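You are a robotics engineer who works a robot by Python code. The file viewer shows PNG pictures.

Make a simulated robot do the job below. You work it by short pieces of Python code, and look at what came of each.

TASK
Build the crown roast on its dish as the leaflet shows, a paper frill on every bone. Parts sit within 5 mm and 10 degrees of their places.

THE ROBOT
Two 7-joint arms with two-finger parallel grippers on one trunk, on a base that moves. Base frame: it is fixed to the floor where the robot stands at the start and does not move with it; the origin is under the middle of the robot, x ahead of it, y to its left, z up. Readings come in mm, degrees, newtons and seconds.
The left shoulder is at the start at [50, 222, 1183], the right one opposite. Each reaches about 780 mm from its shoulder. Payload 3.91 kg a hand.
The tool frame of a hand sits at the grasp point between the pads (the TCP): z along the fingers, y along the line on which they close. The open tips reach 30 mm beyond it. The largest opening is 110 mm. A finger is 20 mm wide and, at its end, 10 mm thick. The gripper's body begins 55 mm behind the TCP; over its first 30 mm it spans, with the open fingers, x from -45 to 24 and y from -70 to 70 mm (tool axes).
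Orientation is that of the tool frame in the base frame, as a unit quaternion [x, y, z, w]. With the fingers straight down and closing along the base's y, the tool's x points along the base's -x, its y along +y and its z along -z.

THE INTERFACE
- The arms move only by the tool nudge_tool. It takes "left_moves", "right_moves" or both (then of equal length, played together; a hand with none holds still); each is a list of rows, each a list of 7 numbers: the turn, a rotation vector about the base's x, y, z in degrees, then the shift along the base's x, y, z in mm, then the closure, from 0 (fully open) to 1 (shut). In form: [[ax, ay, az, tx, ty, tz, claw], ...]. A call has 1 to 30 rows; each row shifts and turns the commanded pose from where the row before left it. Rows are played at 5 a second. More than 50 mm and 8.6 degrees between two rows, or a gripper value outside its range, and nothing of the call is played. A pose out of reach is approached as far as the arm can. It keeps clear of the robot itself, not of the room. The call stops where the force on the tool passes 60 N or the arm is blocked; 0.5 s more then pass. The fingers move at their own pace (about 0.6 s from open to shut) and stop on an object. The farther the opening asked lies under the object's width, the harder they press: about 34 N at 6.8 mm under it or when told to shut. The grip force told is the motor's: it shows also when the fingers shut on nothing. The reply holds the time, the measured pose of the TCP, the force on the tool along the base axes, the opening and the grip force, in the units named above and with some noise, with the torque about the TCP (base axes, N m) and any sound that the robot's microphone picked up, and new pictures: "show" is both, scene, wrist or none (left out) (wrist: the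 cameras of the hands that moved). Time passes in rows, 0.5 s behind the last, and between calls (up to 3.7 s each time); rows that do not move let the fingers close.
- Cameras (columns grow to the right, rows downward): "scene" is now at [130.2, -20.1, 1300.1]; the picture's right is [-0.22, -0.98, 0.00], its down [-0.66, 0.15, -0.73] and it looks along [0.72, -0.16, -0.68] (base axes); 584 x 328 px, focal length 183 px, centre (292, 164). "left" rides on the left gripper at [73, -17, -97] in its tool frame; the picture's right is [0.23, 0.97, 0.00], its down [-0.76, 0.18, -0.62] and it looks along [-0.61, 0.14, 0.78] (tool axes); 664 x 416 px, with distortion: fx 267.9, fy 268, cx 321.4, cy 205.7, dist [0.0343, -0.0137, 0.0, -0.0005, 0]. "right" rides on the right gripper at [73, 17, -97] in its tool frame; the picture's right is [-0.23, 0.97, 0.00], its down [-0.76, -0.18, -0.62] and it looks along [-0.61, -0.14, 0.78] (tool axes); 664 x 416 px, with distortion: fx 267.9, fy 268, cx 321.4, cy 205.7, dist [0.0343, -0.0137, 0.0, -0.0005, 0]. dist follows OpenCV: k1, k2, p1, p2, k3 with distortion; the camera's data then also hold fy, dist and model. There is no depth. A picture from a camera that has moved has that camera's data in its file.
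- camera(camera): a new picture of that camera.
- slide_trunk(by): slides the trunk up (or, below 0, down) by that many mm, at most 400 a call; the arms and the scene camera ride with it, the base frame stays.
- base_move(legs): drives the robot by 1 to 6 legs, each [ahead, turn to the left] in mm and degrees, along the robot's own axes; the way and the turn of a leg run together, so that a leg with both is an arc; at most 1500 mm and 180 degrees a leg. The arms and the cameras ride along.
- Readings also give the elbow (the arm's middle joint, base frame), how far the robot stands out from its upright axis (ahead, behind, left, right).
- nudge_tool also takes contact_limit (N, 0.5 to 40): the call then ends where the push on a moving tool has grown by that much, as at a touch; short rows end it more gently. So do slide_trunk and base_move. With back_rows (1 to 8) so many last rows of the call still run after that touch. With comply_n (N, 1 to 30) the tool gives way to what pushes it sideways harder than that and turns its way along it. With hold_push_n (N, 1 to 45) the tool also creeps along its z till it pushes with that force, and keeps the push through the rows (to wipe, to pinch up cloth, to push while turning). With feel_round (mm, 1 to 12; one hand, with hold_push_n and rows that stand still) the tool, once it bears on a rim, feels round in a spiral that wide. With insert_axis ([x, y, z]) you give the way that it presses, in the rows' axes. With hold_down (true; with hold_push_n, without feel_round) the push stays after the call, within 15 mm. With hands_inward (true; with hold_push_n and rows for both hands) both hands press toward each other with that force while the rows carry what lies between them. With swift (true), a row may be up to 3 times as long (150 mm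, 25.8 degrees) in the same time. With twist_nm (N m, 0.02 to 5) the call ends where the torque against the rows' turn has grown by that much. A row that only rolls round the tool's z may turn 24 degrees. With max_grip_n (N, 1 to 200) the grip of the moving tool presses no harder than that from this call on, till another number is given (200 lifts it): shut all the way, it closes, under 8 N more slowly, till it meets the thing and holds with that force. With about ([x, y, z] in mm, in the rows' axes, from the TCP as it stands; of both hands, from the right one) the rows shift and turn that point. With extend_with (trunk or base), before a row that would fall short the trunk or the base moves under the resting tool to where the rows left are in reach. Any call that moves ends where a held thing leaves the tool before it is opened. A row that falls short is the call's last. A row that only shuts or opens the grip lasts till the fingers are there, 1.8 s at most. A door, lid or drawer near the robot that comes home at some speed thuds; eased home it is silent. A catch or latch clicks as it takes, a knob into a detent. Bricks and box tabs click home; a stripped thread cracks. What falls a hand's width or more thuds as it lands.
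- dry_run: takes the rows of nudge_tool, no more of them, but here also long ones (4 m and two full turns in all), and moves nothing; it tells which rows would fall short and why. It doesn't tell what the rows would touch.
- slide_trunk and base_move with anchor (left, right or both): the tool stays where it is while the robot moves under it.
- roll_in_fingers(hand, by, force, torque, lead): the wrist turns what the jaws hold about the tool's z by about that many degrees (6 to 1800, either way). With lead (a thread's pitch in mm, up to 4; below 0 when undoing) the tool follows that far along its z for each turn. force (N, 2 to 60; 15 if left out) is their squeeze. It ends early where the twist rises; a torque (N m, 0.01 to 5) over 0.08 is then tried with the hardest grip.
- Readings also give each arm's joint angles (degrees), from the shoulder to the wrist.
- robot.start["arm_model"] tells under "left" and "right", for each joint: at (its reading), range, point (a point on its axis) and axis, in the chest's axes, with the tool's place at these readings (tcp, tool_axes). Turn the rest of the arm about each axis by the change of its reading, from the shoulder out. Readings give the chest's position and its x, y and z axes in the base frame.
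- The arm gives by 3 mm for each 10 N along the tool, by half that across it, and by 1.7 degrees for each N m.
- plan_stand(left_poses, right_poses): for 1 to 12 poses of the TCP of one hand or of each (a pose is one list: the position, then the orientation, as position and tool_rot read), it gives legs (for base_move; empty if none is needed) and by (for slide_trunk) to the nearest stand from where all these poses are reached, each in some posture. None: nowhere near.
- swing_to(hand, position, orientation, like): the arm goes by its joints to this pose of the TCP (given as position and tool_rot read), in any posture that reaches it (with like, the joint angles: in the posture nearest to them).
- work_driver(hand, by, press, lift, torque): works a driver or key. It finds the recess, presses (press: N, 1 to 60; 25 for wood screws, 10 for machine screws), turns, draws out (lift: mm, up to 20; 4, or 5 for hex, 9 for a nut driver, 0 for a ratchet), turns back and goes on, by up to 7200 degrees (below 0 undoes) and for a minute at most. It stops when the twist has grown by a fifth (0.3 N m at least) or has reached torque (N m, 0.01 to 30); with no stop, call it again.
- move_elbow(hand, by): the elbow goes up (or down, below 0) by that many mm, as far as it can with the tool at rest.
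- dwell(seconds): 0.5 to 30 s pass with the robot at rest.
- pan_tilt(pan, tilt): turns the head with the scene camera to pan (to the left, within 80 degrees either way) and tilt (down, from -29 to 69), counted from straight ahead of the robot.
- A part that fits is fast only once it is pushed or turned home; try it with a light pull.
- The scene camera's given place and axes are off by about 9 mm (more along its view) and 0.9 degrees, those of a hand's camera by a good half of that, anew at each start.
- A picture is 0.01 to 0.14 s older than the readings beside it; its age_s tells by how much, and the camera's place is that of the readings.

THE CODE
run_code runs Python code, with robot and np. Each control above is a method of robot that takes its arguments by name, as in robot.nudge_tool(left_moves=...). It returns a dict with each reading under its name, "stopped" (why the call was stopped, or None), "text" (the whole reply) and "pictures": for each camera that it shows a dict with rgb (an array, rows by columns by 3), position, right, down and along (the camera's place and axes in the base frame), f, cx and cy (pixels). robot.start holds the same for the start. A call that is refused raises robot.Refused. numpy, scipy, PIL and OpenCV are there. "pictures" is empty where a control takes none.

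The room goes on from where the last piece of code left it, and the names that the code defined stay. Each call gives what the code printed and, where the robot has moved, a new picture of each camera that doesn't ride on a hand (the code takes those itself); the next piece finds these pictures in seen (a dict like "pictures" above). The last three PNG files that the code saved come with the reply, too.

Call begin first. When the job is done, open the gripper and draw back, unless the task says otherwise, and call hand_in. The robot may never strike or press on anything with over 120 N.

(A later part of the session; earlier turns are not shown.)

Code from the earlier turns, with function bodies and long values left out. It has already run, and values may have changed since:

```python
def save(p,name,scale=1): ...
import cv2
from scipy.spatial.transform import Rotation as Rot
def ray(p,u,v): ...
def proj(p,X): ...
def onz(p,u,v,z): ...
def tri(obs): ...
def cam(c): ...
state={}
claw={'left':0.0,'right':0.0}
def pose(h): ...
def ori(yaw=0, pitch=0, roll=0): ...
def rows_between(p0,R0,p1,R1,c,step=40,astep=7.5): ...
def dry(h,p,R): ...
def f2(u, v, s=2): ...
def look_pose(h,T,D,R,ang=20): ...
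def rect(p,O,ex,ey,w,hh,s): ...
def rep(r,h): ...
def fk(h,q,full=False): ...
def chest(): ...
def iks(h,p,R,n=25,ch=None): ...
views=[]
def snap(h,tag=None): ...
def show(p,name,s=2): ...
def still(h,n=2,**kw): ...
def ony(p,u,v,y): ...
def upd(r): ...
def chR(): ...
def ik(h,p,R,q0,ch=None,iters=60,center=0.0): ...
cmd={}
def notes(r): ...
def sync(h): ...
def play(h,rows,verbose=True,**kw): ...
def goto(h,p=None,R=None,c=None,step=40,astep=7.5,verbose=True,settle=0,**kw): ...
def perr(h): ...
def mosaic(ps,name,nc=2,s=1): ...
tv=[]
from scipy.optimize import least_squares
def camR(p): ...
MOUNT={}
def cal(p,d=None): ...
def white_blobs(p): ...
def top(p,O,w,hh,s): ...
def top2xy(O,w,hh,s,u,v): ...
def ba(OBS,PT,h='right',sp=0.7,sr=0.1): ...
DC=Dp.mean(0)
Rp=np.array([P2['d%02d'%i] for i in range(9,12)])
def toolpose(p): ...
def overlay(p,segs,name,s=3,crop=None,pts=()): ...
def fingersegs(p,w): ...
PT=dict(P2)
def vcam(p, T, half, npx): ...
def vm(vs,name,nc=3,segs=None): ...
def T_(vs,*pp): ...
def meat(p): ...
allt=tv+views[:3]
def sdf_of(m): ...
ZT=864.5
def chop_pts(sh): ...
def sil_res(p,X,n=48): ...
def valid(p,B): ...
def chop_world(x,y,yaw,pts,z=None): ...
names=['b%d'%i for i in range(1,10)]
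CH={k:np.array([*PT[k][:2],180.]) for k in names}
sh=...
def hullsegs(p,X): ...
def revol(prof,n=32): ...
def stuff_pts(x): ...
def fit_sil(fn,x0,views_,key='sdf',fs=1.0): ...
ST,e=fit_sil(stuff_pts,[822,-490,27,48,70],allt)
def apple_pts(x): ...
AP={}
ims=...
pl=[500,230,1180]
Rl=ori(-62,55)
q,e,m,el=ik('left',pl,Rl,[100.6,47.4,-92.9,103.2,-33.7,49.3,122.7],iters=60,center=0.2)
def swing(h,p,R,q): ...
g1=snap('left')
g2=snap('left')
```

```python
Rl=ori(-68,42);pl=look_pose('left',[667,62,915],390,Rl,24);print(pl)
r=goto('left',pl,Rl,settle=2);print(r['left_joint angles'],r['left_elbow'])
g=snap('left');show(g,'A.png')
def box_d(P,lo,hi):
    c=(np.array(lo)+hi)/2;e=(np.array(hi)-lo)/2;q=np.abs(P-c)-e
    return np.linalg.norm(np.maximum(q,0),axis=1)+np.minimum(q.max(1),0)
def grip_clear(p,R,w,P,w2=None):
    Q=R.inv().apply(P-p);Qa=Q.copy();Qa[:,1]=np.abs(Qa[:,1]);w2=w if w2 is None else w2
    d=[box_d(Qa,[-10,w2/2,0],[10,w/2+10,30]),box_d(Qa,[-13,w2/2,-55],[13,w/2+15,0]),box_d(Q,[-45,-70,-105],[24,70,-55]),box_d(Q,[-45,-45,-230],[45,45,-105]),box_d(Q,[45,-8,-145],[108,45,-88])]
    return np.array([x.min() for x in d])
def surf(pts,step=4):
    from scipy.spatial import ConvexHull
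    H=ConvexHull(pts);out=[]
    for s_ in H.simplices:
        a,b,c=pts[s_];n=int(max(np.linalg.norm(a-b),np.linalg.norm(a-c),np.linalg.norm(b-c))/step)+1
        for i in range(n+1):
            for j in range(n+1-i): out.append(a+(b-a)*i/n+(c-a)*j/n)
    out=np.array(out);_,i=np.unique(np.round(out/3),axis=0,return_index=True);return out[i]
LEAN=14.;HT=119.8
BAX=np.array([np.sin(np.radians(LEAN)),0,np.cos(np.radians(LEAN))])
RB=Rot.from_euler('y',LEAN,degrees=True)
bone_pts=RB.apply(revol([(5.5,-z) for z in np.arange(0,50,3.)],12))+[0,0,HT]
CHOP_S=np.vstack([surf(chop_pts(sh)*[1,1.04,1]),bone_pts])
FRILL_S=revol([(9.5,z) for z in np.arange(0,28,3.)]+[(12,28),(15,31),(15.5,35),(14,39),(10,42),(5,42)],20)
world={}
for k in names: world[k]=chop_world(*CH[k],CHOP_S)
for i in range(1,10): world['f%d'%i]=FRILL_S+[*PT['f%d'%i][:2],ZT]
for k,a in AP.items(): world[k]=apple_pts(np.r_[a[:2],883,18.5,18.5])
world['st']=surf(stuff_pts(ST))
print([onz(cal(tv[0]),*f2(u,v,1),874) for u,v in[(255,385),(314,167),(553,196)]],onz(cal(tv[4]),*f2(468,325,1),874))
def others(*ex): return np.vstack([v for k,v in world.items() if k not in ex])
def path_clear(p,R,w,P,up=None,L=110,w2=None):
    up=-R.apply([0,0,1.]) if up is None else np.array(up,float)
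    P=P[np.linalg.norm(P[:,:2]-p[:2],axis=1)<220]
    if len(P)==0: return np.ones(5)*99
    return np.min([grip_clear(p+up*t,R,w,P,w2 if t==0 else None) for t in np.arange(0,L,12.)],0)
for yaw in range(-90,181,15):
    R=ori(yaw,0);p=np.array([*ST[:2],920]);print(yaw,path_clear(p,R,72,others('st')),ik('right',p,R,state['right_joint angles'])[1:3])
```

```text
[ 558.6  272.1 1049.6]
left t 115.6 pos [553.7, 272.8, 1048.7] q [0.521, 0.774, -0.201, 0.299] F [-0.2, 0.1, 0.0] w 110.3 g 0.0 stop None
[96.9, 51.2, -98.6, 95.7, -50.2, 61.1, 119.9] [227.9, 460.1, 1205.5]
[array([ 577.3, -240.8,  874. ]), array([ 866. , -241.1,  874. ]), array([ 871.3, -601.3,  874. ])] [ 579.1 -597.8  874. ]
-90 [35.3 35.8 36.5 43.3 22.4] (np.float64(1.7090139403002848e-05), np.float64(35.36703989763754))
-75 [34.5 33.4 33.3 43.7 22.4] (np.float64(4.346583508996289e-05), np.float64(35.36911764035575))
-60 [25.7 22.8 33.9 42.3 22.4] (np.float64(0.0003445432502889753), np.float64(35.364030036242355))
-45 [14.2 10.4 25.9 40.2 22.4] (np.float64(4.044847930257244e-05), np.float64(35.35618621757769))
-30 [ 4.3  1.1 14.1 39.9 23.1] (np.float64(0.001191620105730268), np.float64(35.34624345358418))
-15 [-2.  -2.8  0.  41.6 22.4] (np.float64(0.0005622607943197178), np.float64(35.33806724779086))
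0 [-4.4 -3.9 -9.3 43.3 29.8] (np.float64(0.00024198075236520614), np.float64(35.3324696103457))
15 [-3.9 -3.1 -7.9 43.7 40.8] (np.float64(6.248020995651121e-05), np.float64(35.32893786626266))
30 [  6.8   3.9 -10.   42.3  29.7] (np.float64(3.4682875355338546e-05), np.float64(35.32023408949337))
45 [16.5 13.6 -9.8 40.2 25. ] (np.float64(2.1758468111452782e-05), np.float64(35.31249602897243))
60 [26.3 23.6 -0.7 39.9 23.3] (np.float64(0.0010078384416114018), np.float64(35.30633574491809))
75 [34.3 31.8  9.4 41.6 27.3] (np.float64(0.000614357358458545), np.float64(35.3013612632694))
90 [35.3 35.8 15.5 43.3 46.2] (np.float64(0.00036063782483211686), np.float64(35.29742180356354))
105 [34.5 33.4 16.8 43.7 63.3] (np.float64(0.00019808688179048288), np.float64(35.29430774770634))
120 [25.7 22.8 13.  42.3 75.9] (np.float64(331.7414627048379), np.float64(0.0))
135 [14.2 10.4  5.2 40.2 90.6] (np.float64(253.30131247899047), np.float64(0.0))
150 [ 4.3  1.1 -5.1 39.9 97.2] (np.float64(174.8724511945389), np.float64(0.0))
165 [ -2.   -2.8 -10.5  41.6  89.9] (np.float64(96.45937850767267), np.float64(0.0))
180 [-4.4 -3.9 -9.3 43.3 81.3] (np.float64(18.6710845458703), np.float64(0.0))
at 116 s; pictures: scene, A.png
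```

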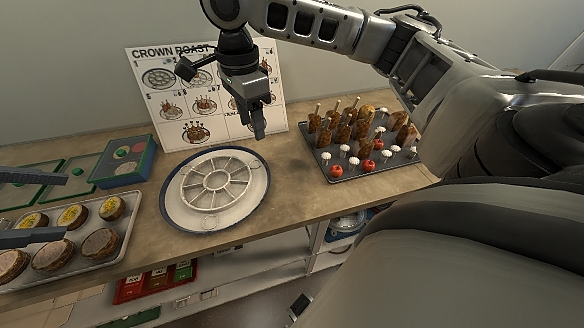

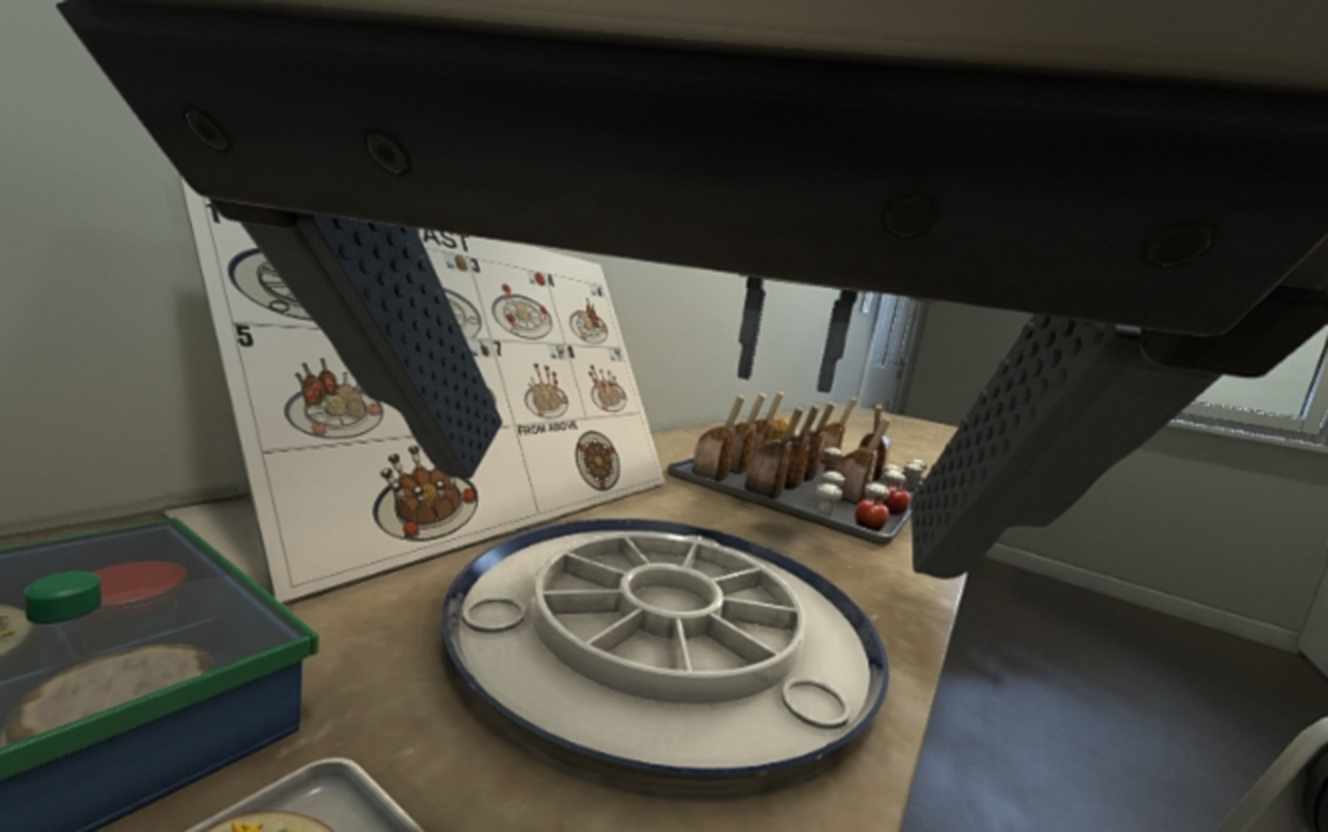

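```python
r=goto('right',[640,-165,930],ori(0,0),c=1.0)
for i in range(8):
    r=still('right',2);print(r['time_s'],*perr('right'),r['chest position'],r['right_force'])
g=snap('right');overlay(g,fingersegs(g,state['right_gripper_width']),'A.png',4,(220,100,480,300));print(state['right_gripper_width'])
r=goto('right',[640,-165,900],step=15)
r=goto('right',[640,-165,880],step=2,contact_limit=3);print(r['text'])
r=goto('right',[640,-165,930],step=20)
```

```text
right t 117.9 pos [640.2, -165.5, 926.8] q [-0.001, 1.0, 0.003, 0.001] F [1.2, -0.9, -1.0] w 0.0 g 22.5 stop None
118.4 [ 0.3 -0.1 -2.9] [ 0.3 -0.1 -0.1] [192.5, -43.5, 1185.5] [0.8, -0.2, -0.2]
118.9 [ 0.3  0.  -2.8] [ 0.3 -0.1 -0.1] [192.5, -43.5, 1185.5] [-1.0, 0.5, -0.2]
119.4 [ 0.3  0.  -2.8] [ 0.3 -0.1 -0.1] [192.5, -43.5, 1185.5] [0.2, 0.3, -1.2]
119.9 [ 0.3  0.  -2.8] [ 0.3 -0.1 -0.1] [192.5, -43.5, 1185.5] [-0.3, -0.1, -0.5]
120.4 [ 0.3 -0.1 -2.8] [ 0.3 -0.1 -0.1] [192.5, -43.5, 1185.5] [0.4, 0.2, -0.1]
120.9 [ 0.3 -0.1 -2.8] [ 0.3 -0.1 -0.1] [192.5, -43.5, 1185.5] [-0.7, -1.3, -0.1]
121.4 [ 0.3 -0.1 -2.8] [ 0.3 -0.1 -0.1] [192.5, -43.5, 1185.5] [0.4, 0.5, 0.1]
121.9 [ 0.3 -0.1 -2.8] [ 0.3 -0.1 -0.1] [192.5, -43.5, 1185.5] [0.2, -0.7, 0.4]
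0.0
right t 122.9 pos [640.2, -163.8, 898.8] q [0.001, 1.0, 0.003, 0.001] F [0.2, -0.6, 0.3] w 0.0 g 22.7 stop None
  NOTE: stopped in row 7 (right hand): the force on the tool changed by as much as was asked; the commanded pose now lies on the row's line, as far along as the tool got
right t 124.8 pos [639.7, -166.1, 890.5] q [0.001, 1.0, 0.003, 0.001] F [0.9, 0.1, 1.1] w 0.0 g 22.2 stop stopped in row 7 (right hand): the force on the tool changed by as much as was asked; the commanded pose now lies on the row's line, as far along as the tool got
time_s: 124.8
left_position: [553.2, 272.3, 1048.5]
left_tool_rot: [0.521, 0.774, -0.201, 0.299]
left_force: [-0.2, 0.3, -0.9]
left_torque: [0.02, 0.04, 0.01]
left_gripper_width: 110.3
left_grasp_force: 0.1
left_joint angles: [97.3, 51.4, -98.8, 95.9, -50.0, 61.2, 120.0]
left_elbow: [224.4, 460.2, 1203.0]
right_position: [639.7, -166.1, 890.5]
right_tool_rot: [0.001, 1.0, 0.003, 0.001]
right_force: [0.9, 0.1, 1.1]
right_torque: [-0.01, 0.03, 0.03]
right_gripper_width: 0.0
right_grasp_force: 22.2
right_joint angles: [68.6, 73.0, -87.2, 120.1, 75.4, -77.6, 74.2]
right_elbow: [542.6, -431.1, 1142.5]
right joints allow a turn about the tool's z of: [100.0, -240.0]
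trunk travel left (down, up): [-425.0, 57.0]
robot x, y, heading: [193.8, -44.2, 25.8]
stands out: [536.0, 293.0, 509.0, 564.0]
chest position: [193.4, -44.2, 1182.4]
chest axes: [[0.9016, 0.4326, 0.0001], [-0.4326, 0.9016, -0.0001], [-0.0001, 0.0, 1.0]]
head pan, tilt: [-41.9, 48.0]
stops so far: 1
stopped in row 7 (right hand): the force on the tool changed by as much as was asked; the commanded pose now lies on the row's line, as far along as the tool got
right t 125.5 pos [639.9, -166.4, 929.6] q [0.001, 1.0, 0.003, 0.002] F [0.0, -0.2, 0.5] w 0.0 g 21.8 stop None
at 126 s; pictures: scene, A.png
```

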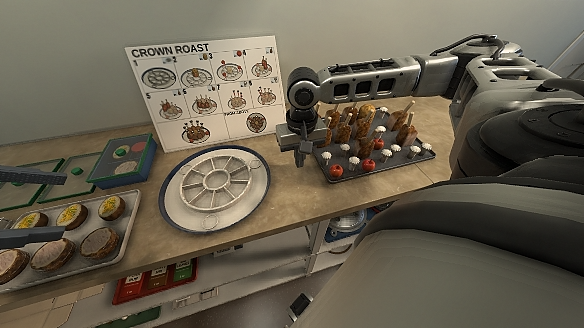

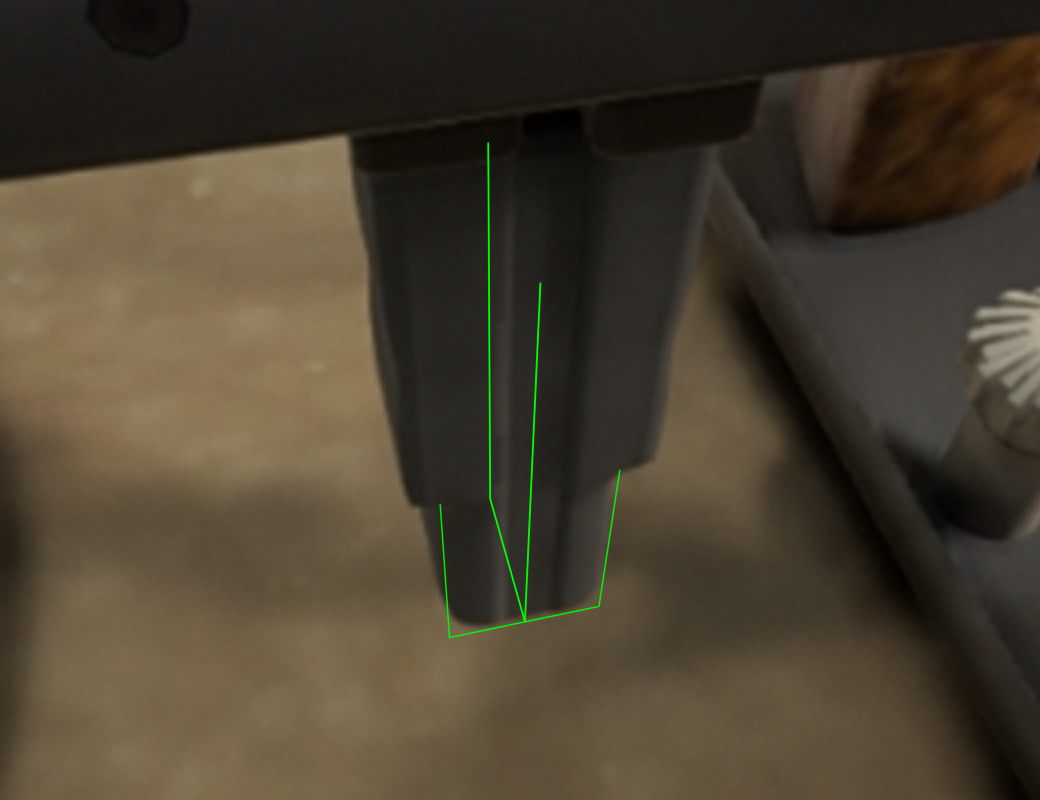

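```python
r=goto('right',[640,-150,1000],step=30)
for i in range(14):
    r=play('right',[[0,0,0,0,0,-3,1.0]],False);print(r['time_s'],*perr('right'),r['chest position'],r['left_position'])
for i in range(6):
    r=play('right',[[0,0,0,0,0,0.5,1.0]],False);print(r['time_s'],*perr('right'),r['chest position'],r['left_position'])
```

```text
right t 126.6 pos [640.6, -147.8, 999.2] q [0.001, 1.0, 0.003, 0.002] F [-1.8, 0.3, 0.4] w 0.0 g 22.2 stop None
127.1 [1.8 1.1 0.5] [ 0. -0.  0.] [193.5, -44.2, 1182.5] [553.3, 272.2, 1048.6]
127.6 [ 0.   1.6 -0. ] [ 0. -0.  0.] [193.5, -44.2, 1182.5] [553.3, 272.3, 1048.6]
128.1 [0.2 0.7 0.5] [ 0. -0.  0.] [193.5, -44.2, 1182.5] [553.3, 272.3, 1048.6]
128.6 [0.7 1.5 1.2] [ 0. -0.  0.] [193.5, -44.3, 1182.5] [553.2, 272.2, 1048.6]
129.1 [0.4 0.8 0.7] [ 0. -0.  0.] [193.5, -44.2, 1182.5] [553.3, 272.3, 1048.6]
129.6 [ 0.3  0.  -1. ] [ 0. -0.  0.] [193.5, -44.2, 1182.5] [553.3, 272.2, 1048.6]
130.3 [ 0.3  0.3 -1.1] [ 0. -0.  0.] [193.4, -44.2, 1182.5] [553.2, 272.3, 1048.6]
130.8 [-1.   1.1 -1. ] [ 0. -0.  0.] [193.5, -44.2, 1182.5] [553.3, 272.3, 1048.6]
131.3 [ 1.4 -0.4 -1.5] [ 0. -0.  0.] [193.5, -44.2, 1182.5] [553.3, 272.2, 1048.6]
131.8 [ 1.5  0.9 -1.7] [ 0. -0.  0.] [193.5, -44.2, 1182.5] [553.3, 272.3, 1048.6]
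132.4 [ 0.9 -0.1 -0. ] [ 0. -0.  0.] [193.5, -44.2, 1182.5] [553.3, 272.3, 1048.6]
132.8 [ 0.9  0.  -0.7] [ 0. -0.  0.] [193.5, -44.2, 1182.5] [553.3, 272.3, 1048.6]
133.3 [-0.8 -0.2 -1.9] [ 0. -0.  0.] [193.5, -44.2, 1182.5] [553.3, 272.3, 1048.6]
133.8 [ 0.5  0.1 -0.4] [ 0. -0.  0.] [193.5, -44.2, 1182.5] [553.3, 272.3, 1048.6]
134.2 [-0.2  0.  -0.6] [ 0. -0.  0.] [193.5, -44.2, 1182.5] [553.2, 272.3, 1048.6]
134.5 [-0.2  0.  -1. ] [ 0. -0.  0.] [193.5, -44.2, 1182.5] [553.2, 272.3, 1048.6]
135.0 [-0.4  1.2 -0.8] [ 0. -0.  0.] [193.5, -44.1, 1182.5] [553.2, 272.3, 1048.5]
135.3 [-0.4  1.3 -1.4] [ 0. -0.  0.] [193.5, -44.2, 1182.5] [553.2, 272.3, 1048.6]
135.7 [ 1.2 -0.3  0.1] [ 0. -0.  0.] [193.4, -44.2, 1182.5] [553.2, 272.3, 1048.6]
136.0 [ 1.4 -0.3 -0.3] [ 0. -0.  0.] [193.5, -44.2, 1182.5] [553.2, 272.3, 1048.6]
at 136 s; pictures: scene
```

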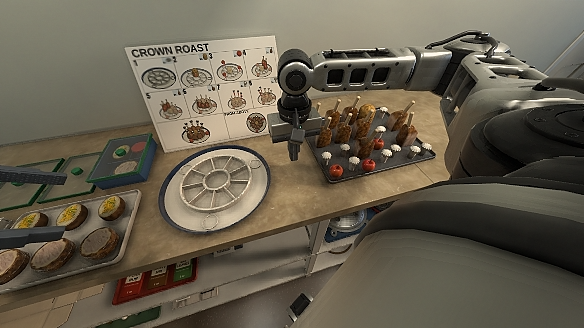

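```python
def W(w): return float(np.clip(1-w/110.,0,1))
def fine(h,p=None,R=None,tol=0.8,n=6,axis=None,verbose=True):
    # bring the measured pose within tol of p (sideways to axis, if given)
    p=cmd[h][0].copy() if p is None else np.array(p,float);R=cmd[h][1] if R is None else R
    r=goto(h,p,R,verbose=False,settle=1)
    for i in range(n):
        pm,Rm=pose(h);e=p-pm;rv=(R*Rm.inv()).as_rotvec(degrees=True)
        el=e if axis is None else e-np.array(axis)*np.dot(e,axis)*0.6
        if np.linalg.norm(el)<tol and np.linalg.norm(rv)<0.6: break
        g=0.6 if np.linalg.norm(e)>2 else 0.3
        j=np.array([0,0,1.5]) if axis is None else np.array(axis)*1.5
        r=play(h,[[*(rv*0.7),*(e*g+j),claw[h]],[0,0,0,*(-j),claw[h]],[0,0,0,0,0,0,claw[h]]],False)
    if verbose: print('fine',i,'err',pose(h)[0]-p,(pose(h)[1]*R.inv()).as_rotvec(degrees=True))
    return r
UP=np.array([0,0,1.])
r=goto('right',[660,-170,1080],c=W(76))
Rg=ori(-80,0)
r=goto('right',[*ST[:2],1070],Rg)
r=goto('right',[*ST[:2],985],Rg,step=25)
fine('right',axis=UP)
g=snap('right');overlay(g,[hullsegs(cal(g),stuff_pts(ST))]+fingersegs(g,state['right_gripper_width']),'A.png',3,(120,80,560,416));
```

```text
right t 137.2 pos [659.8, -169.6, 1080.2] q [0.002, 1.0, 0.0, 0.002] F [0.8, 0.1, 0.0] w 75.8 g 0.1 stop None
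right t 140.1 pos [812.6, -484.6, 1070.8] q [0.642, 0.767, -0.002, -0.001] F [0.4, -0.1, -0.1] w 75.8 g 0.0 stop None
right t 141.4 pos [814.5, -485.6, 985.1] q [0.642, 0.767, -0.001, -0.001] F [0.3, 0.2, 0.0] w 75.8 g 0.1 stop None
fine 5 err [0.  1.3 1.8] [-0.  0. -0.]
at 146 s; pictures: scene, A.png
```

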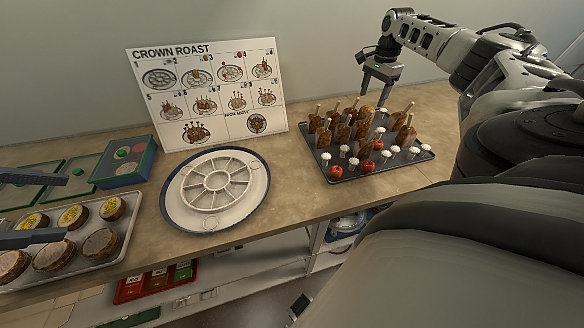

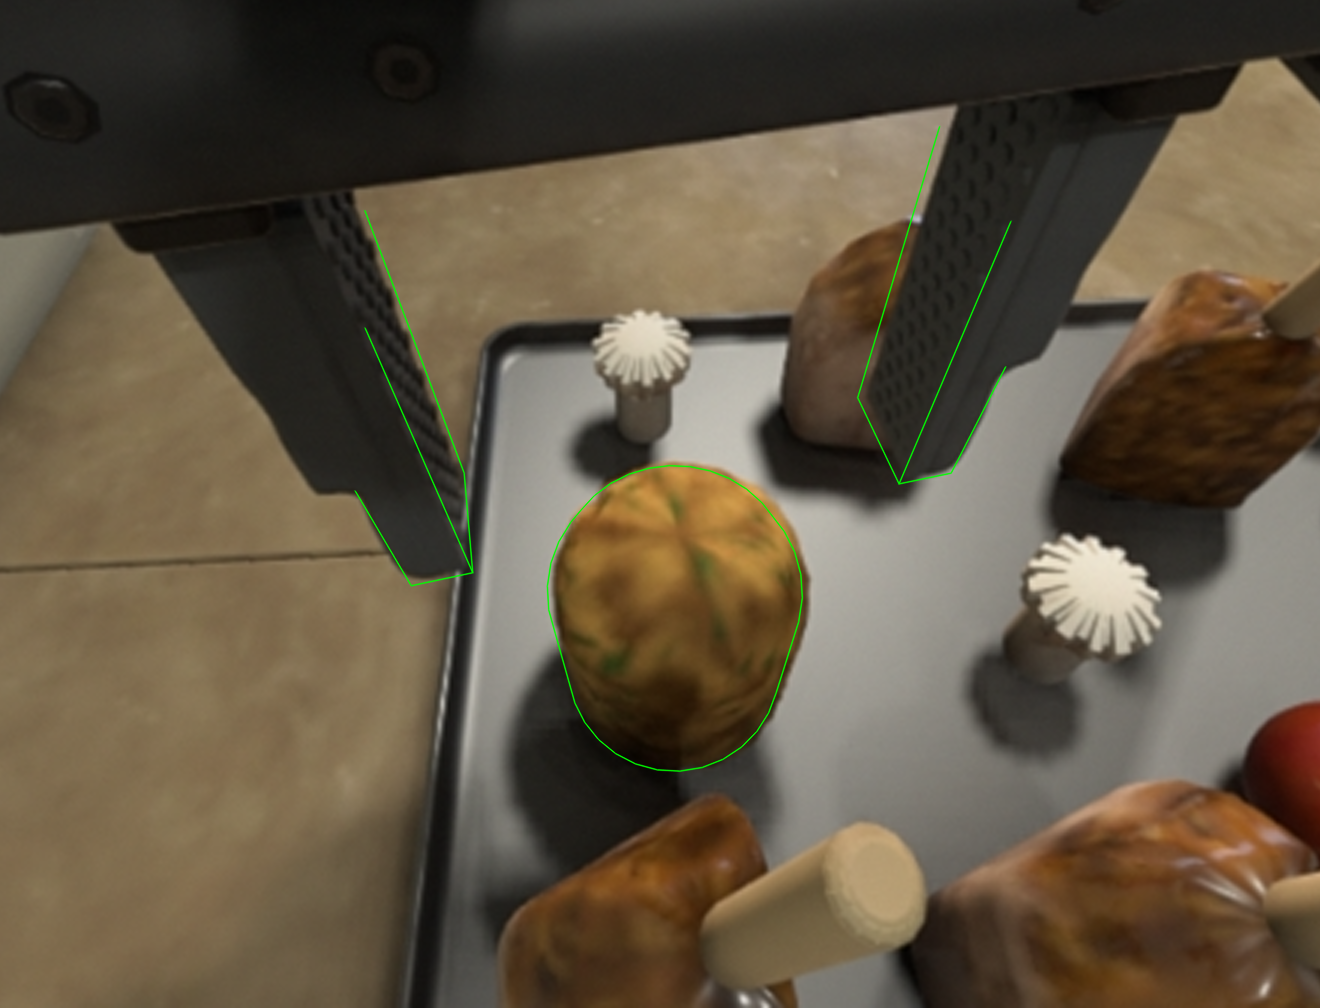

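```python
def fine(h,p=None,R=None,tol=0.9,n=8,axis=None,verbose=True,wa=0.35):
    p=cmd[h][0].copy() if p is None else np.array(p,float);R=cmd[h][1] if R is None else R
    if np.linalg.norm(p-cmd[h][0])>0.01 or (R*cmd[h][1].inv()).magnitude()>1e-4: r=goto(h,p,R,verbose=False,settle=1,step=15)
    else: r=still(h,1)
    hist=[]
    for i in range(n+1):
        pm,Rm=pose(h);e=p-pm;rv=(R*Rm.inv()).as_rotvec(degrees=True)
        el=e if axis is None else e-np.array(axis)*np.dot(e,axis)*(1-wa)
        if (np.linalg.norm(el)<tol and np.linalg.norm(rv)<0.6) or i==n: break
        hist.append(pm-cmd[h][0]);b=np.sum(hist,0)/(len(hist)+1)
        d=p-b-cmd[h][0]
        j=np.array([0,0,1.5]) if axis is None else np.array(axis)*1.5
        r=play(h,[[*(rv*0.6),*(d+j),claw[h]],[0,0,0,*(-j),claw[h]],[0,0,0,0,0,0,claw[h]]],False)
    if verbose: print('fine',i,'err',pose(h)[0]-p,(pose(h)[1]*R.inv()).as_rotvec(degrees=True))
    return r
def grip(h,force,c=1.0):
    claw[h]=c
    r=play(h,[[0,0,0,0,0,0,c]]*4,False,max_grip_n=force)
    for i in range(3):
        w=r[h+'_gripper_width'];r=still(h,2)
        if abs(w-r[h+'_gripper_width'])<0.3:break
    rep(r,h);return r
ST[0]-=0.6
r=goto('right',[*ST[:2],919],step=12,contact_limit=4)
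fine('right',axis=UP)
r=grip('right',15)
hold=pose('right')
g=snap('right');overlay(g,[hullsegs(cal(g),stuff_pts(ST))],'A.png',3,(120,80,560,416));
```

```text
right t 149.2 pos [813.1, -482.5, 917.7] q [0.643, 0.766, 0.0, 0.0] F [-0.3, 0.8, 1.1] w 75.8 g 0.0 stop None
fine 3 err [ 0.8 -0.1  0.2] [ 0.3 -0.   0. ]
right t 154.4 pos [812.8, -486.0, 919.1] q [0.642, 0.767, 0.001, 0.004] F [-1.6, 0.6, -0.2] w 55.1 g 12.7 stop None
at 154 s; pictures: scene, A.png
```

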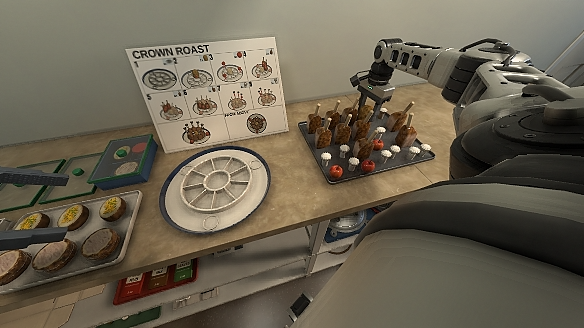

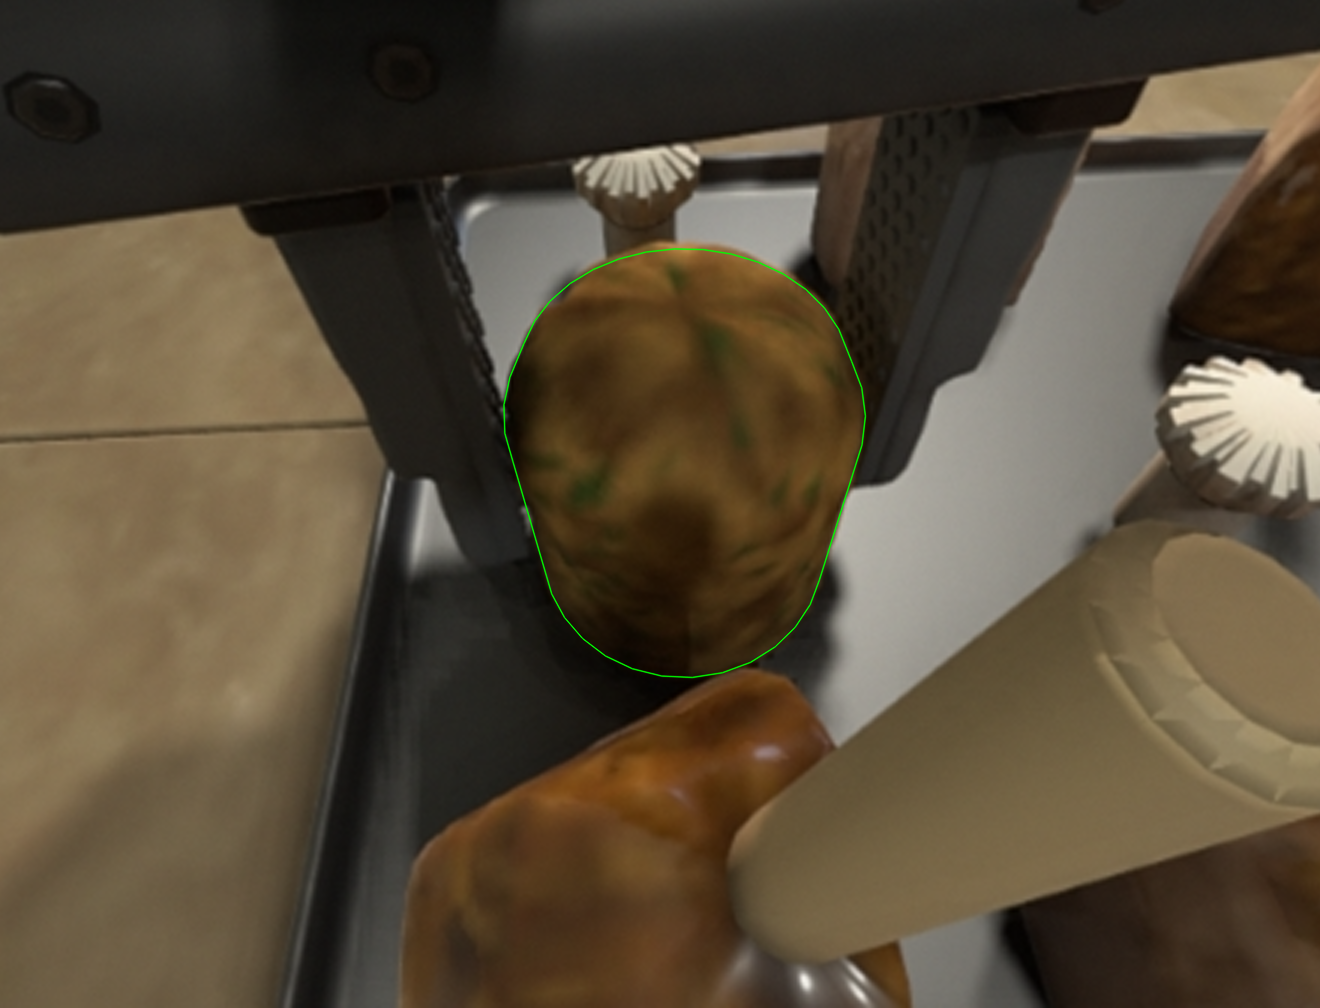

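```python
def inhand(h,X): 
    p,R=pose(h);return R.inv().apply(np.array(X)-p)
st_t=inhand('right',stuff_pts(ST));st_o=inhand('right',[*ST[:2],ZT]);st_o[1]=0;print(st_o)
r=goto('right',[*ST[:2],950],step=10);print(perr('right'),r['chest position'])
r=goto('right',[*ST[:2],1065],step=25);print(perr('right'),r['chest position'])
Rp_=ori(-20,0)
r=goto('right',[DC[0],DC[1],1065],Rp_,step=30);print(perr('right'),r['chest position'])
def circ(c,r,n=48): 
    t=np.linspace(0,2*np.pi,n+1);return np.array(c)+np.stack([r*np.cos(t),r*np.sin(t),0*t],1)
PH=9.65 # divider angle
def dish_segs():
    s=[circ(DC,87.7),circ(DC,31),circ(DC,37)]+[circ(a,16.5) for a in Rp]
    for i in range(9):
        a=np.radians(PH+40*i);u=np.array([np.cos(a),np.sin(a),0]);s.append(np.array([DC+37*u,DC+87.7*u]))
    return s
tgt=np.array([DC[0],DC[1],892])-Rp_.apply(st_o)
r=goto('right',tgt,step=20);print(perr('right'),r['chest position'])
fine('right',tgt,axis=UP)
g=snap('right');p_,R_=pose('right');overlay(g,[(hullsegs(cal(g),p_+R_.apply(st_t)),(255,0,0))]+dish_segs(),'A.png',3,(120,80,560,416))
gl=snap('left');overlay(gl,[(hullsegs(cal(gl),p_+R_.apply(st_t)),(255,0,0))]+dish_segs(),'B.png',4,(200,160,480,400));
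```

```text
[ 0.4  0.  54.6]
right t 155.6 pos [813.6, -486.4, 948.6] q [0.642, 0.767, 0.001, 0.004] F [0.6, -0.4, -1.0] w 55.1 g 12.5 stop None
(array([ 1.6, -0.4, -1.4]), array([-0.2,  0.4, -0. ])) [192.0, -44.1, 1186.6]
right t 157.1 pos [811.4, -484.3, 1064.5] q [0.643, 0.766, 0.001, 0.002] F [1.0, -0.3, -1.3] w 55.1 g 12.3 stop None
(array([-0.6,  1.7, -0.5]), array([-0.1,  0.6, -0.2])) [192.9, -44.2, 1190.6]
right t 161.4 pos [669.0, 61.6, 1064.3] q [0.177, 0.984, -0.002, 0.0] F [0.1, -0.3, -0.8] w 55.1 g 12.1 stop None
(array([ 1.9, -0.5, -0.7]), array([-0.2,  0. , -0.4])) [192.6, -44.9, 1185.6]
right t 163.0 pos [669.9, 60.3, 947.4] q [0.171, 0.985, -0.003, 0.0] F [-0.2, -0.2, -0.8] w 55.1 g 12.5 stop None
(array([ 2.3, -1.7,  0.8]), array([-0.3,  0.1,  0.3])) [192.7, -44.8, 1185.9]
fine 2 err [0.  0.3 0. ] [-0. -0. -0.]
at 165 s; pictures: scene, A.png, B.png
```

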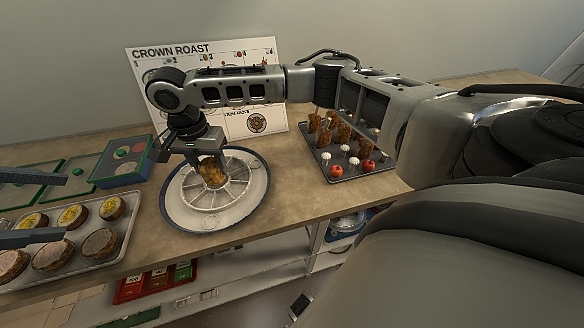

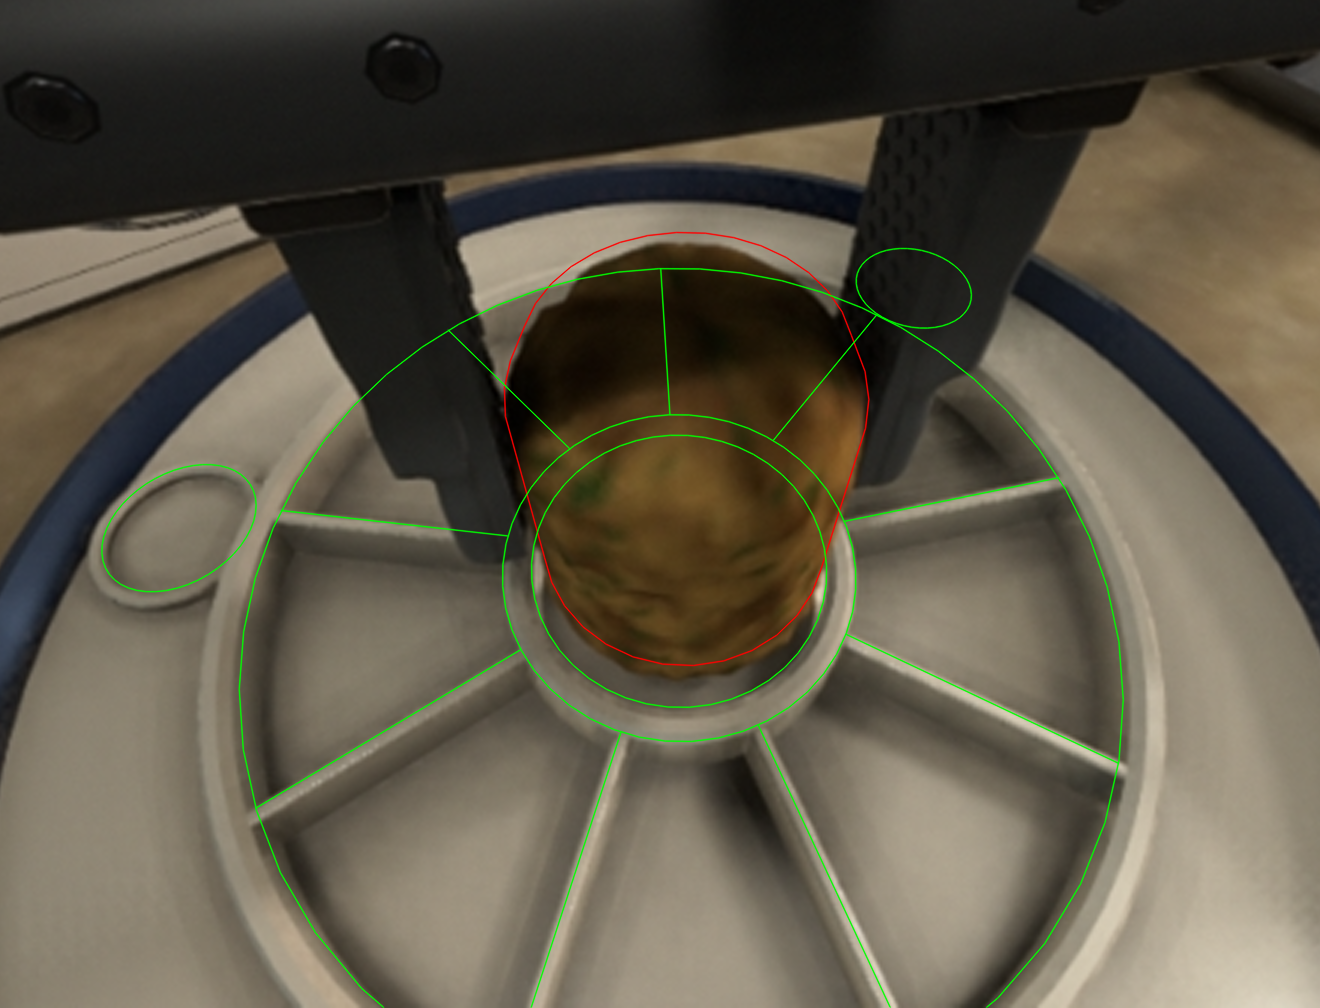

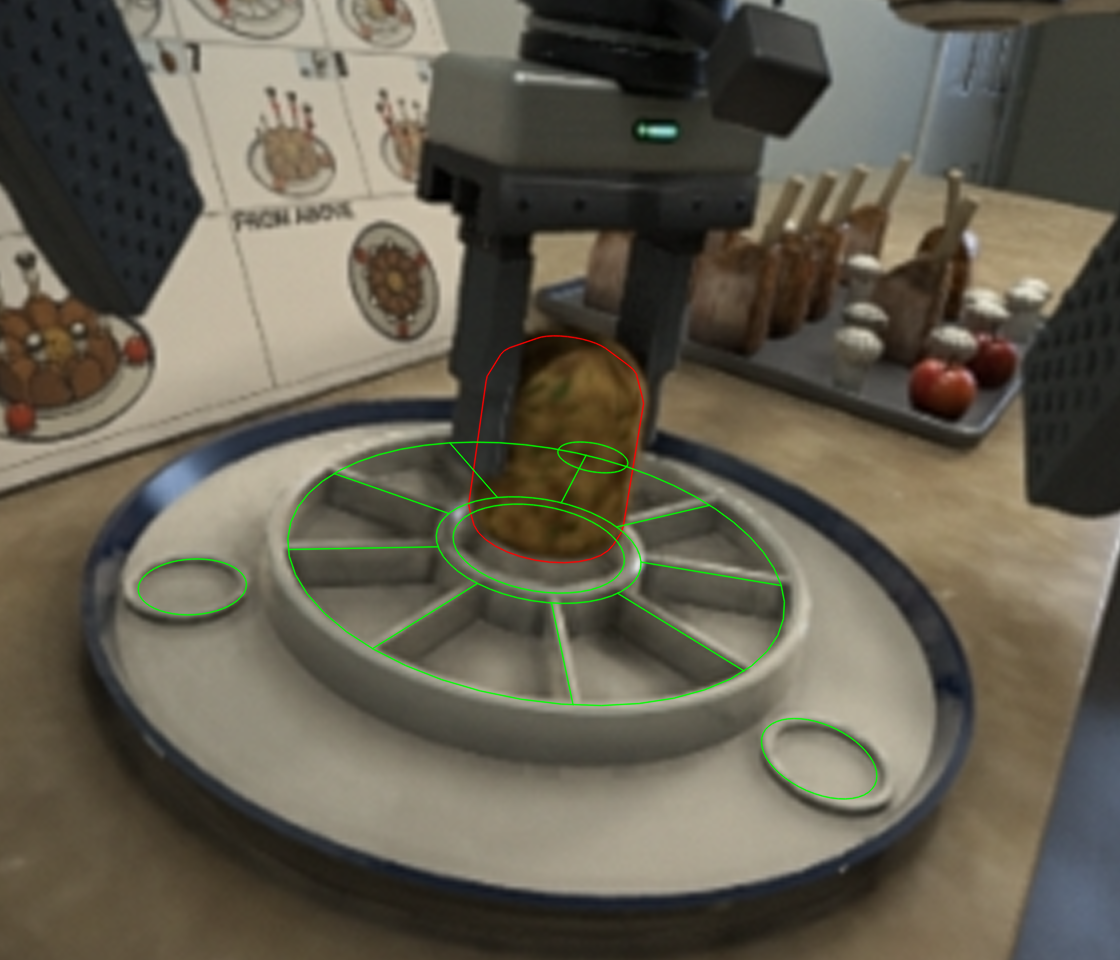

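```python
test=[]
for i in range(10):
    r=play('right',[[0,0,0,0,0,3 if i<5 else -3,1.0],[0,0,0,0,0,0,1.0]],False)
    g=snap('right');test.append((g,cmd['right'][0].copy(),pose('right')[0]))
    print('cmd',cmd['right'][0],'read-cmd',pose('right')[0]-cmd['right'][0],'cam-cmd',toolpose(g)[0]-cmd['right'][0],r['chest position'])
# true sideways motion from the pictures: shift of the rectified near half of the rack
def patch(g,P):
    q=cal(g);q['position']=q['position']+P-toolpose(g)[0]
    im=cv2.cvtColor(top(q,[DC[0]-58,DC[1]+20,DC[2]],110,40,4),cv2.COLOR_RGB2GRAY).astype(np.float32);return im
for nm,fn in (('cmd',lambda t:t[1]),('read',lambda t:t[2]),('cam',lambda t:toolpose(t[0])[0])):
    ref=patch(test[0][0],fn(test[0]));sh_=[]
    for t in test:
        Wm=np.eye(2,3,dtype=np.float32);cv2.findTransformECC(ref,patch(t[0],fn(t)),Wm,cv2.MOTION_TRANSLATION);sh_.append(Wm[:,2]/4)
    print(nm,np.round(np.std(sh_,0),2).tolist(),np.round(sh_,1).tolist())
```

```text
cmd [666.3  62.5 949. ] read-cmd [2.5 1.8 0.5] cam-cmd [3.6 0.7 0.5] [192.6, -44.7, 1185.8]
cmd [666.3  62.5 952. ] read-cmd [2.1 0.5 0.7] cam-cmd [ 1.5  1.1 -0.3] [192.6, -44.8, 1185.8]
cmd [666.3  62.5 955. ] read-cmd [2.7 1.3 0.6] cam-cmd [ 2.4 -0.5  1.9] [193.1, -44.4, 1183.7]
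cmd [666.3  62.5 958. ] read-cmd [2.2 0.8 2.1] cam-cmd [1.1 0.4 1.2] [193.1, -44.5, 1183.8]
cmd [666.3  62.5 961. ] read-cmd [0.6 1.2 0.4] cam-cmd [1.7 1.  0.1] [193.1, -44.5, 1183.8]
cmd [666.3  62.5 958. ] read-cmd [2.7 0.1 0.6] cam-cmd [3.7 1.3 0.1] [193.2, -44.5, 1183.8]
cmd [666.3  62.5 955. ] read-cmd [ 0.9  0.4 -0.2] cam-cmd [ 1.1  1.  -0.6] [193.2, -44.5, 1183.8]
cmd [666.3  62.5 952. ] read-cmd [2.5 0.4 0.2] cam-cmd [ 2.5 -0.  -0.7] [193.2, -44.5, 1183.8]
cmd [666.3  62.5 949. ] read-cmd [1.1 0.3 0.3] cam-cmd [ 1.7 -0.3 -0.1] [193.1, -44.5, 1183.8]
cmd [666.3  62.5 946. ] read-cmd [ 2.4 -0.1  0.4] cam-cmd [ 1.6 -0.8  0.3] [193.1, -44.5, 1183.8]
cmd [0.3400000035762787, 0.17000000178813934] [[0.0, 0.0], [0.20000000298023224, 0.20000000298023224], [0.20000000298023224, 0.10000000149011612], [0.10000000149011612, -0.10000000149011612], [0.4000000059604645, -0.20000000298023224], [0.30000001192092896, 0.0], [0.10000000149011612, 0.0], [0.10000000149011612, -0.0], [-0.699999988079071, -0.4000000059604645], [-0.6000000238418579, -0.4000000059604645]]
read [0.5299999713897705, 0.7200000286102295] [[-0.0, -0.0], [1.5, 0.6000000238418579], [0.6000000238418579, -0.20000000298023224], [1.399999976158142, 0.30000001192092896], [0.8999999761581421, 1.7000000476837158], [1.899999976158142, -0.20000000298023224], [1.399999976158142, 1.600000023841858], [1.399999976158142, -0.10000000149011612], [0.800000011920929, 1.0], [1.2999999523162842, -0.30000001192092896]]
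cam [0.6200000047683716, 0.8799999952316284] [[-0.0, 0.0], [-0.4000000059604645, 2.299999952316284], [1.600000023841858, 1.2999999523162842], [0.5, 2.5], [-0.0, 1.7999999523162842], [-0.5, -0.10000000149011612], [-0.4000000059604645, 2.5], [0.6000000238418579, 1.100000023841858], [0.10000000149011612, 1.600000023841858], [0.800000011920929, 1.600000023841858]]
at 170 s; pictures: scene
```

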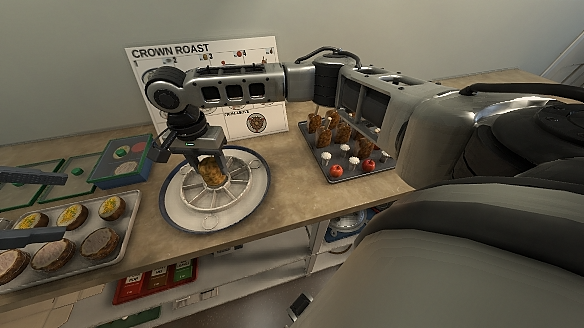

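```python
KF={h:dict(P=4.0,Pr=0.1,lp=None,lR=None) for h in('left','right')}
def kf_update(h,force=False):
    k=KF[h];p,R=cmd[h]
    g=robot.camera(camera=h)['pictures'][h];g['h']=h;pc,Rc=toolpose(g);pm,Rm=pose(h)
    if force or k['lp'] is None or np.linalg.norm(p-k['lp'])>1.4:
        K=k['P']/(k['P']+0.28);p=p+K*((pc+pm)/2-p);k['P']*=1-K;k['lp']=p.copy()
    if force or k['lR'] is None or np.degrees((R*k['lR'].inv()).magnitude())>1.2:
        K=k['Pr']/(k['Pr']+0.012);e=((Rc*R.inv()).as_rotvec()+(Rm*R.inv()).as_rotvec())/2
        R=Rot.from_rotvec(K*e)*R;k['Pr']*=1-K;k['lR']=R
    cmd[h]=(p,R)
def play(h,rows,verbose=True,**kw):
    r=None;k=KF[h]
    for i in range(0,len(rows),30):
        ch=rows[i:i+30]
        r=upd(robot.nudge_tool(**{h+'_moves':[list(map(float,w)) for w in ch]},**kw))
        nt=notes(r)
        bad=r['stopped'] or any('out of reach' in l for l in nt)
        r['bad']=bool(bad)
        if bad:
            R=cmd[h][1] if all(np.abs(w[:3]).max()<0.1 for w in ch) and not any('out of reach' in l for l in nt) else pose(h)[1]
            cmd[h]=(pose(h)[0],R);k['P']=4;k['Pr']+=0.02;k['lp']=None;break
        p,R=cmd[h]
        for w in ch: p=p+np.array(w[3:6]);R=Rot.from_rotvec(w[:3],degrees=True)*R
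        dist=np.linalg.norm(p-cmd[h][0]);ang=np.degrees((R*cmd[h][1].inv()).magnitude())
        k['P']+=0.002+0.0012*dist+0.002*ang;k['Pr']+=0.00002*dist+0.0001*ang
        cmd[h]=(p,R)
    if not r['bad'] and np.abs(rows[-1][:6]).max()==0: kf_update(h)
    if verbose or r['bad']: rep(r,h)
    return r
def goto(h,p=None,R=None,c=None,step=40,astep=7.5,verbose=True,settle=1,**kw):
    p0,R0=cmd[h]
    if p is None:p=p0
    if R is None:R=R0
    if c is not None: claw[h]=c
    return play(h,rows_between(p0,R0,p,R,claw[h],step,astep)+[[0,0,0,0,0,0,float(claw[h])]]*settle,verbose,**kw)
def fine(h,p=None,R=None,axis=UP,n=4,amp=2.0,ramp=0,verbose=True):
    # small moves along axis gather independent readings; ends at p
    p=cmd[h][0].copy() if p is None else np.array(p,float);R=cmd[h][1] if R is None else R
    for i in range(n,-1,-1):
        goto(h,p+np.array(axis)*amp*i,Rot.from_rotvec(np.array(axis)*ramp*(i%2),degrees=True)*R,verbose=False,step=15)
    if np.linalg.norm(cmd[h][0]-p)>0.25: goto(h,p,R,verbose=False)
    if verbose: print('fine: est-target',np.round(cmd[h][0]-p,2).tolist(),'sd',round(KF[h]['P']**.5,2),'read-est',*perr(h))
def snap(h,tag=None):
    p=dict(robot.camera(camera=h)['pictures'][h]);p['h']=h;p['tag']=tag
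    P,R=cmd[h];t,Rm=MOUNT[h]
    p['raw']={k:p[k] for k in('position','right','down','along')}
    p['position']=P+R.apply(t);p['right'],p['down'],p['along']=(R*Rm).as_matrix().T
    p['w']=state[h+'_gripper_width'];views.append(p);return p
def inhand(h,X): 
    p,R=cmd[h];return R.inv().apply(np.array(X)-p)
def held(h,X):
    p,R=cmd[h];return p+R.apply(X)
# in-hand place of the stuffing from the grasp picture (its own camera pose)
gg=[v for v in views if v['h']=='right'][-12];P_,R_=toolpose(gg)
st_t=R_.inv().apply(stuff_pts(ST)-P_);st_o=R_.inv().apply([*ST[:2],ZT]-P_);print(st_o)
st_o[1]*=0.5
tgt=np.array([DC[0],DC[1],890])-Rp_.apply(st_o)
fine('right',tgt,Rp_,n=6,ramp=2)
g=snap('right');overlay(g,[(hullsegs(cal(g),held('right',st_t)),(255,0,0))]+dish_segs(),'A.png',3,(120,80,560,416));
```

```text
[ 0.8 -0.5 56. ]
fine: est-target [-0.14, -0.15, -0.05] sd 0.23 read-est [-0.8  0.1 -0.4] [-0.1  0.1  0.2]
at 175 s; pictures: scene, A.png
```

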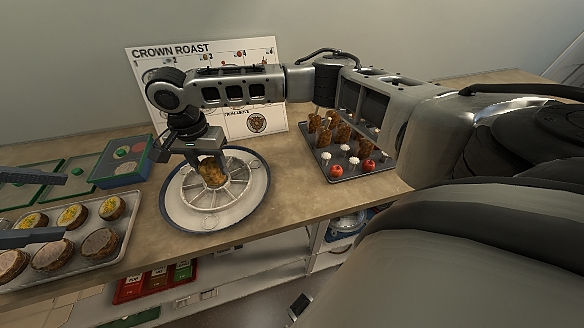

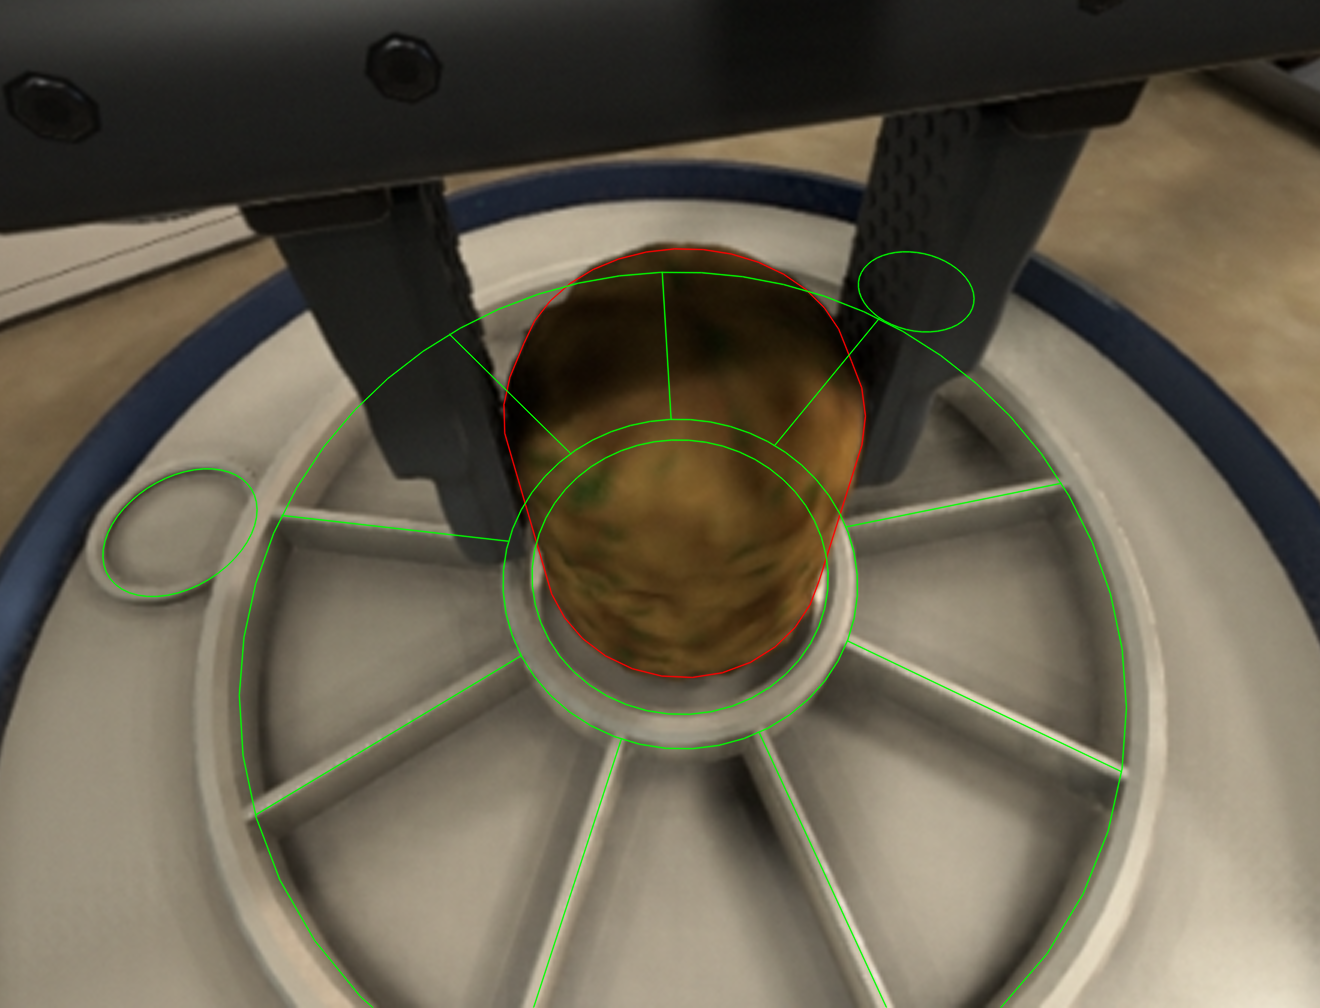

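```python
p0=cmd['right'][0].copy()
r=goto('right',p0-[0,0,26],step=1.5,contact_limit=3,settle=0)
print('bottom z',held('right',st_o),r['right_torque'])
g=snap('right');overlay(g,[(hullsegs(cal(g),held('right',st_t)),(255,0,0))]+dish_segs(),'A.png',3,(120,80,560,416));
gl=snap('left');overlay(gl,[],'B.png',4,(200,160,480,400));
```

```text
NOTE: stopped in row 18 (right hand): the force on the tool changed by as much as was asked; the commanded pose now lies on the row's line, as far along as the tool got
right t 178.8 pos [668.0, 62.4, 923.7] q [0.173, 0.985, -0.001, 0.0] F [0.3, 0.3, 0.2] w 55.1 g 12.1 stop stopped in row 18 (right hand): the force on the tool changed by as much as was asked; the commanded pose now lies on the row's line, as far along as the tool got
bottom z [667.1  62.4 867.7] [0.03, -0.02, 0.0]
at 179 s; pictures: scene, A.png, B.png
```

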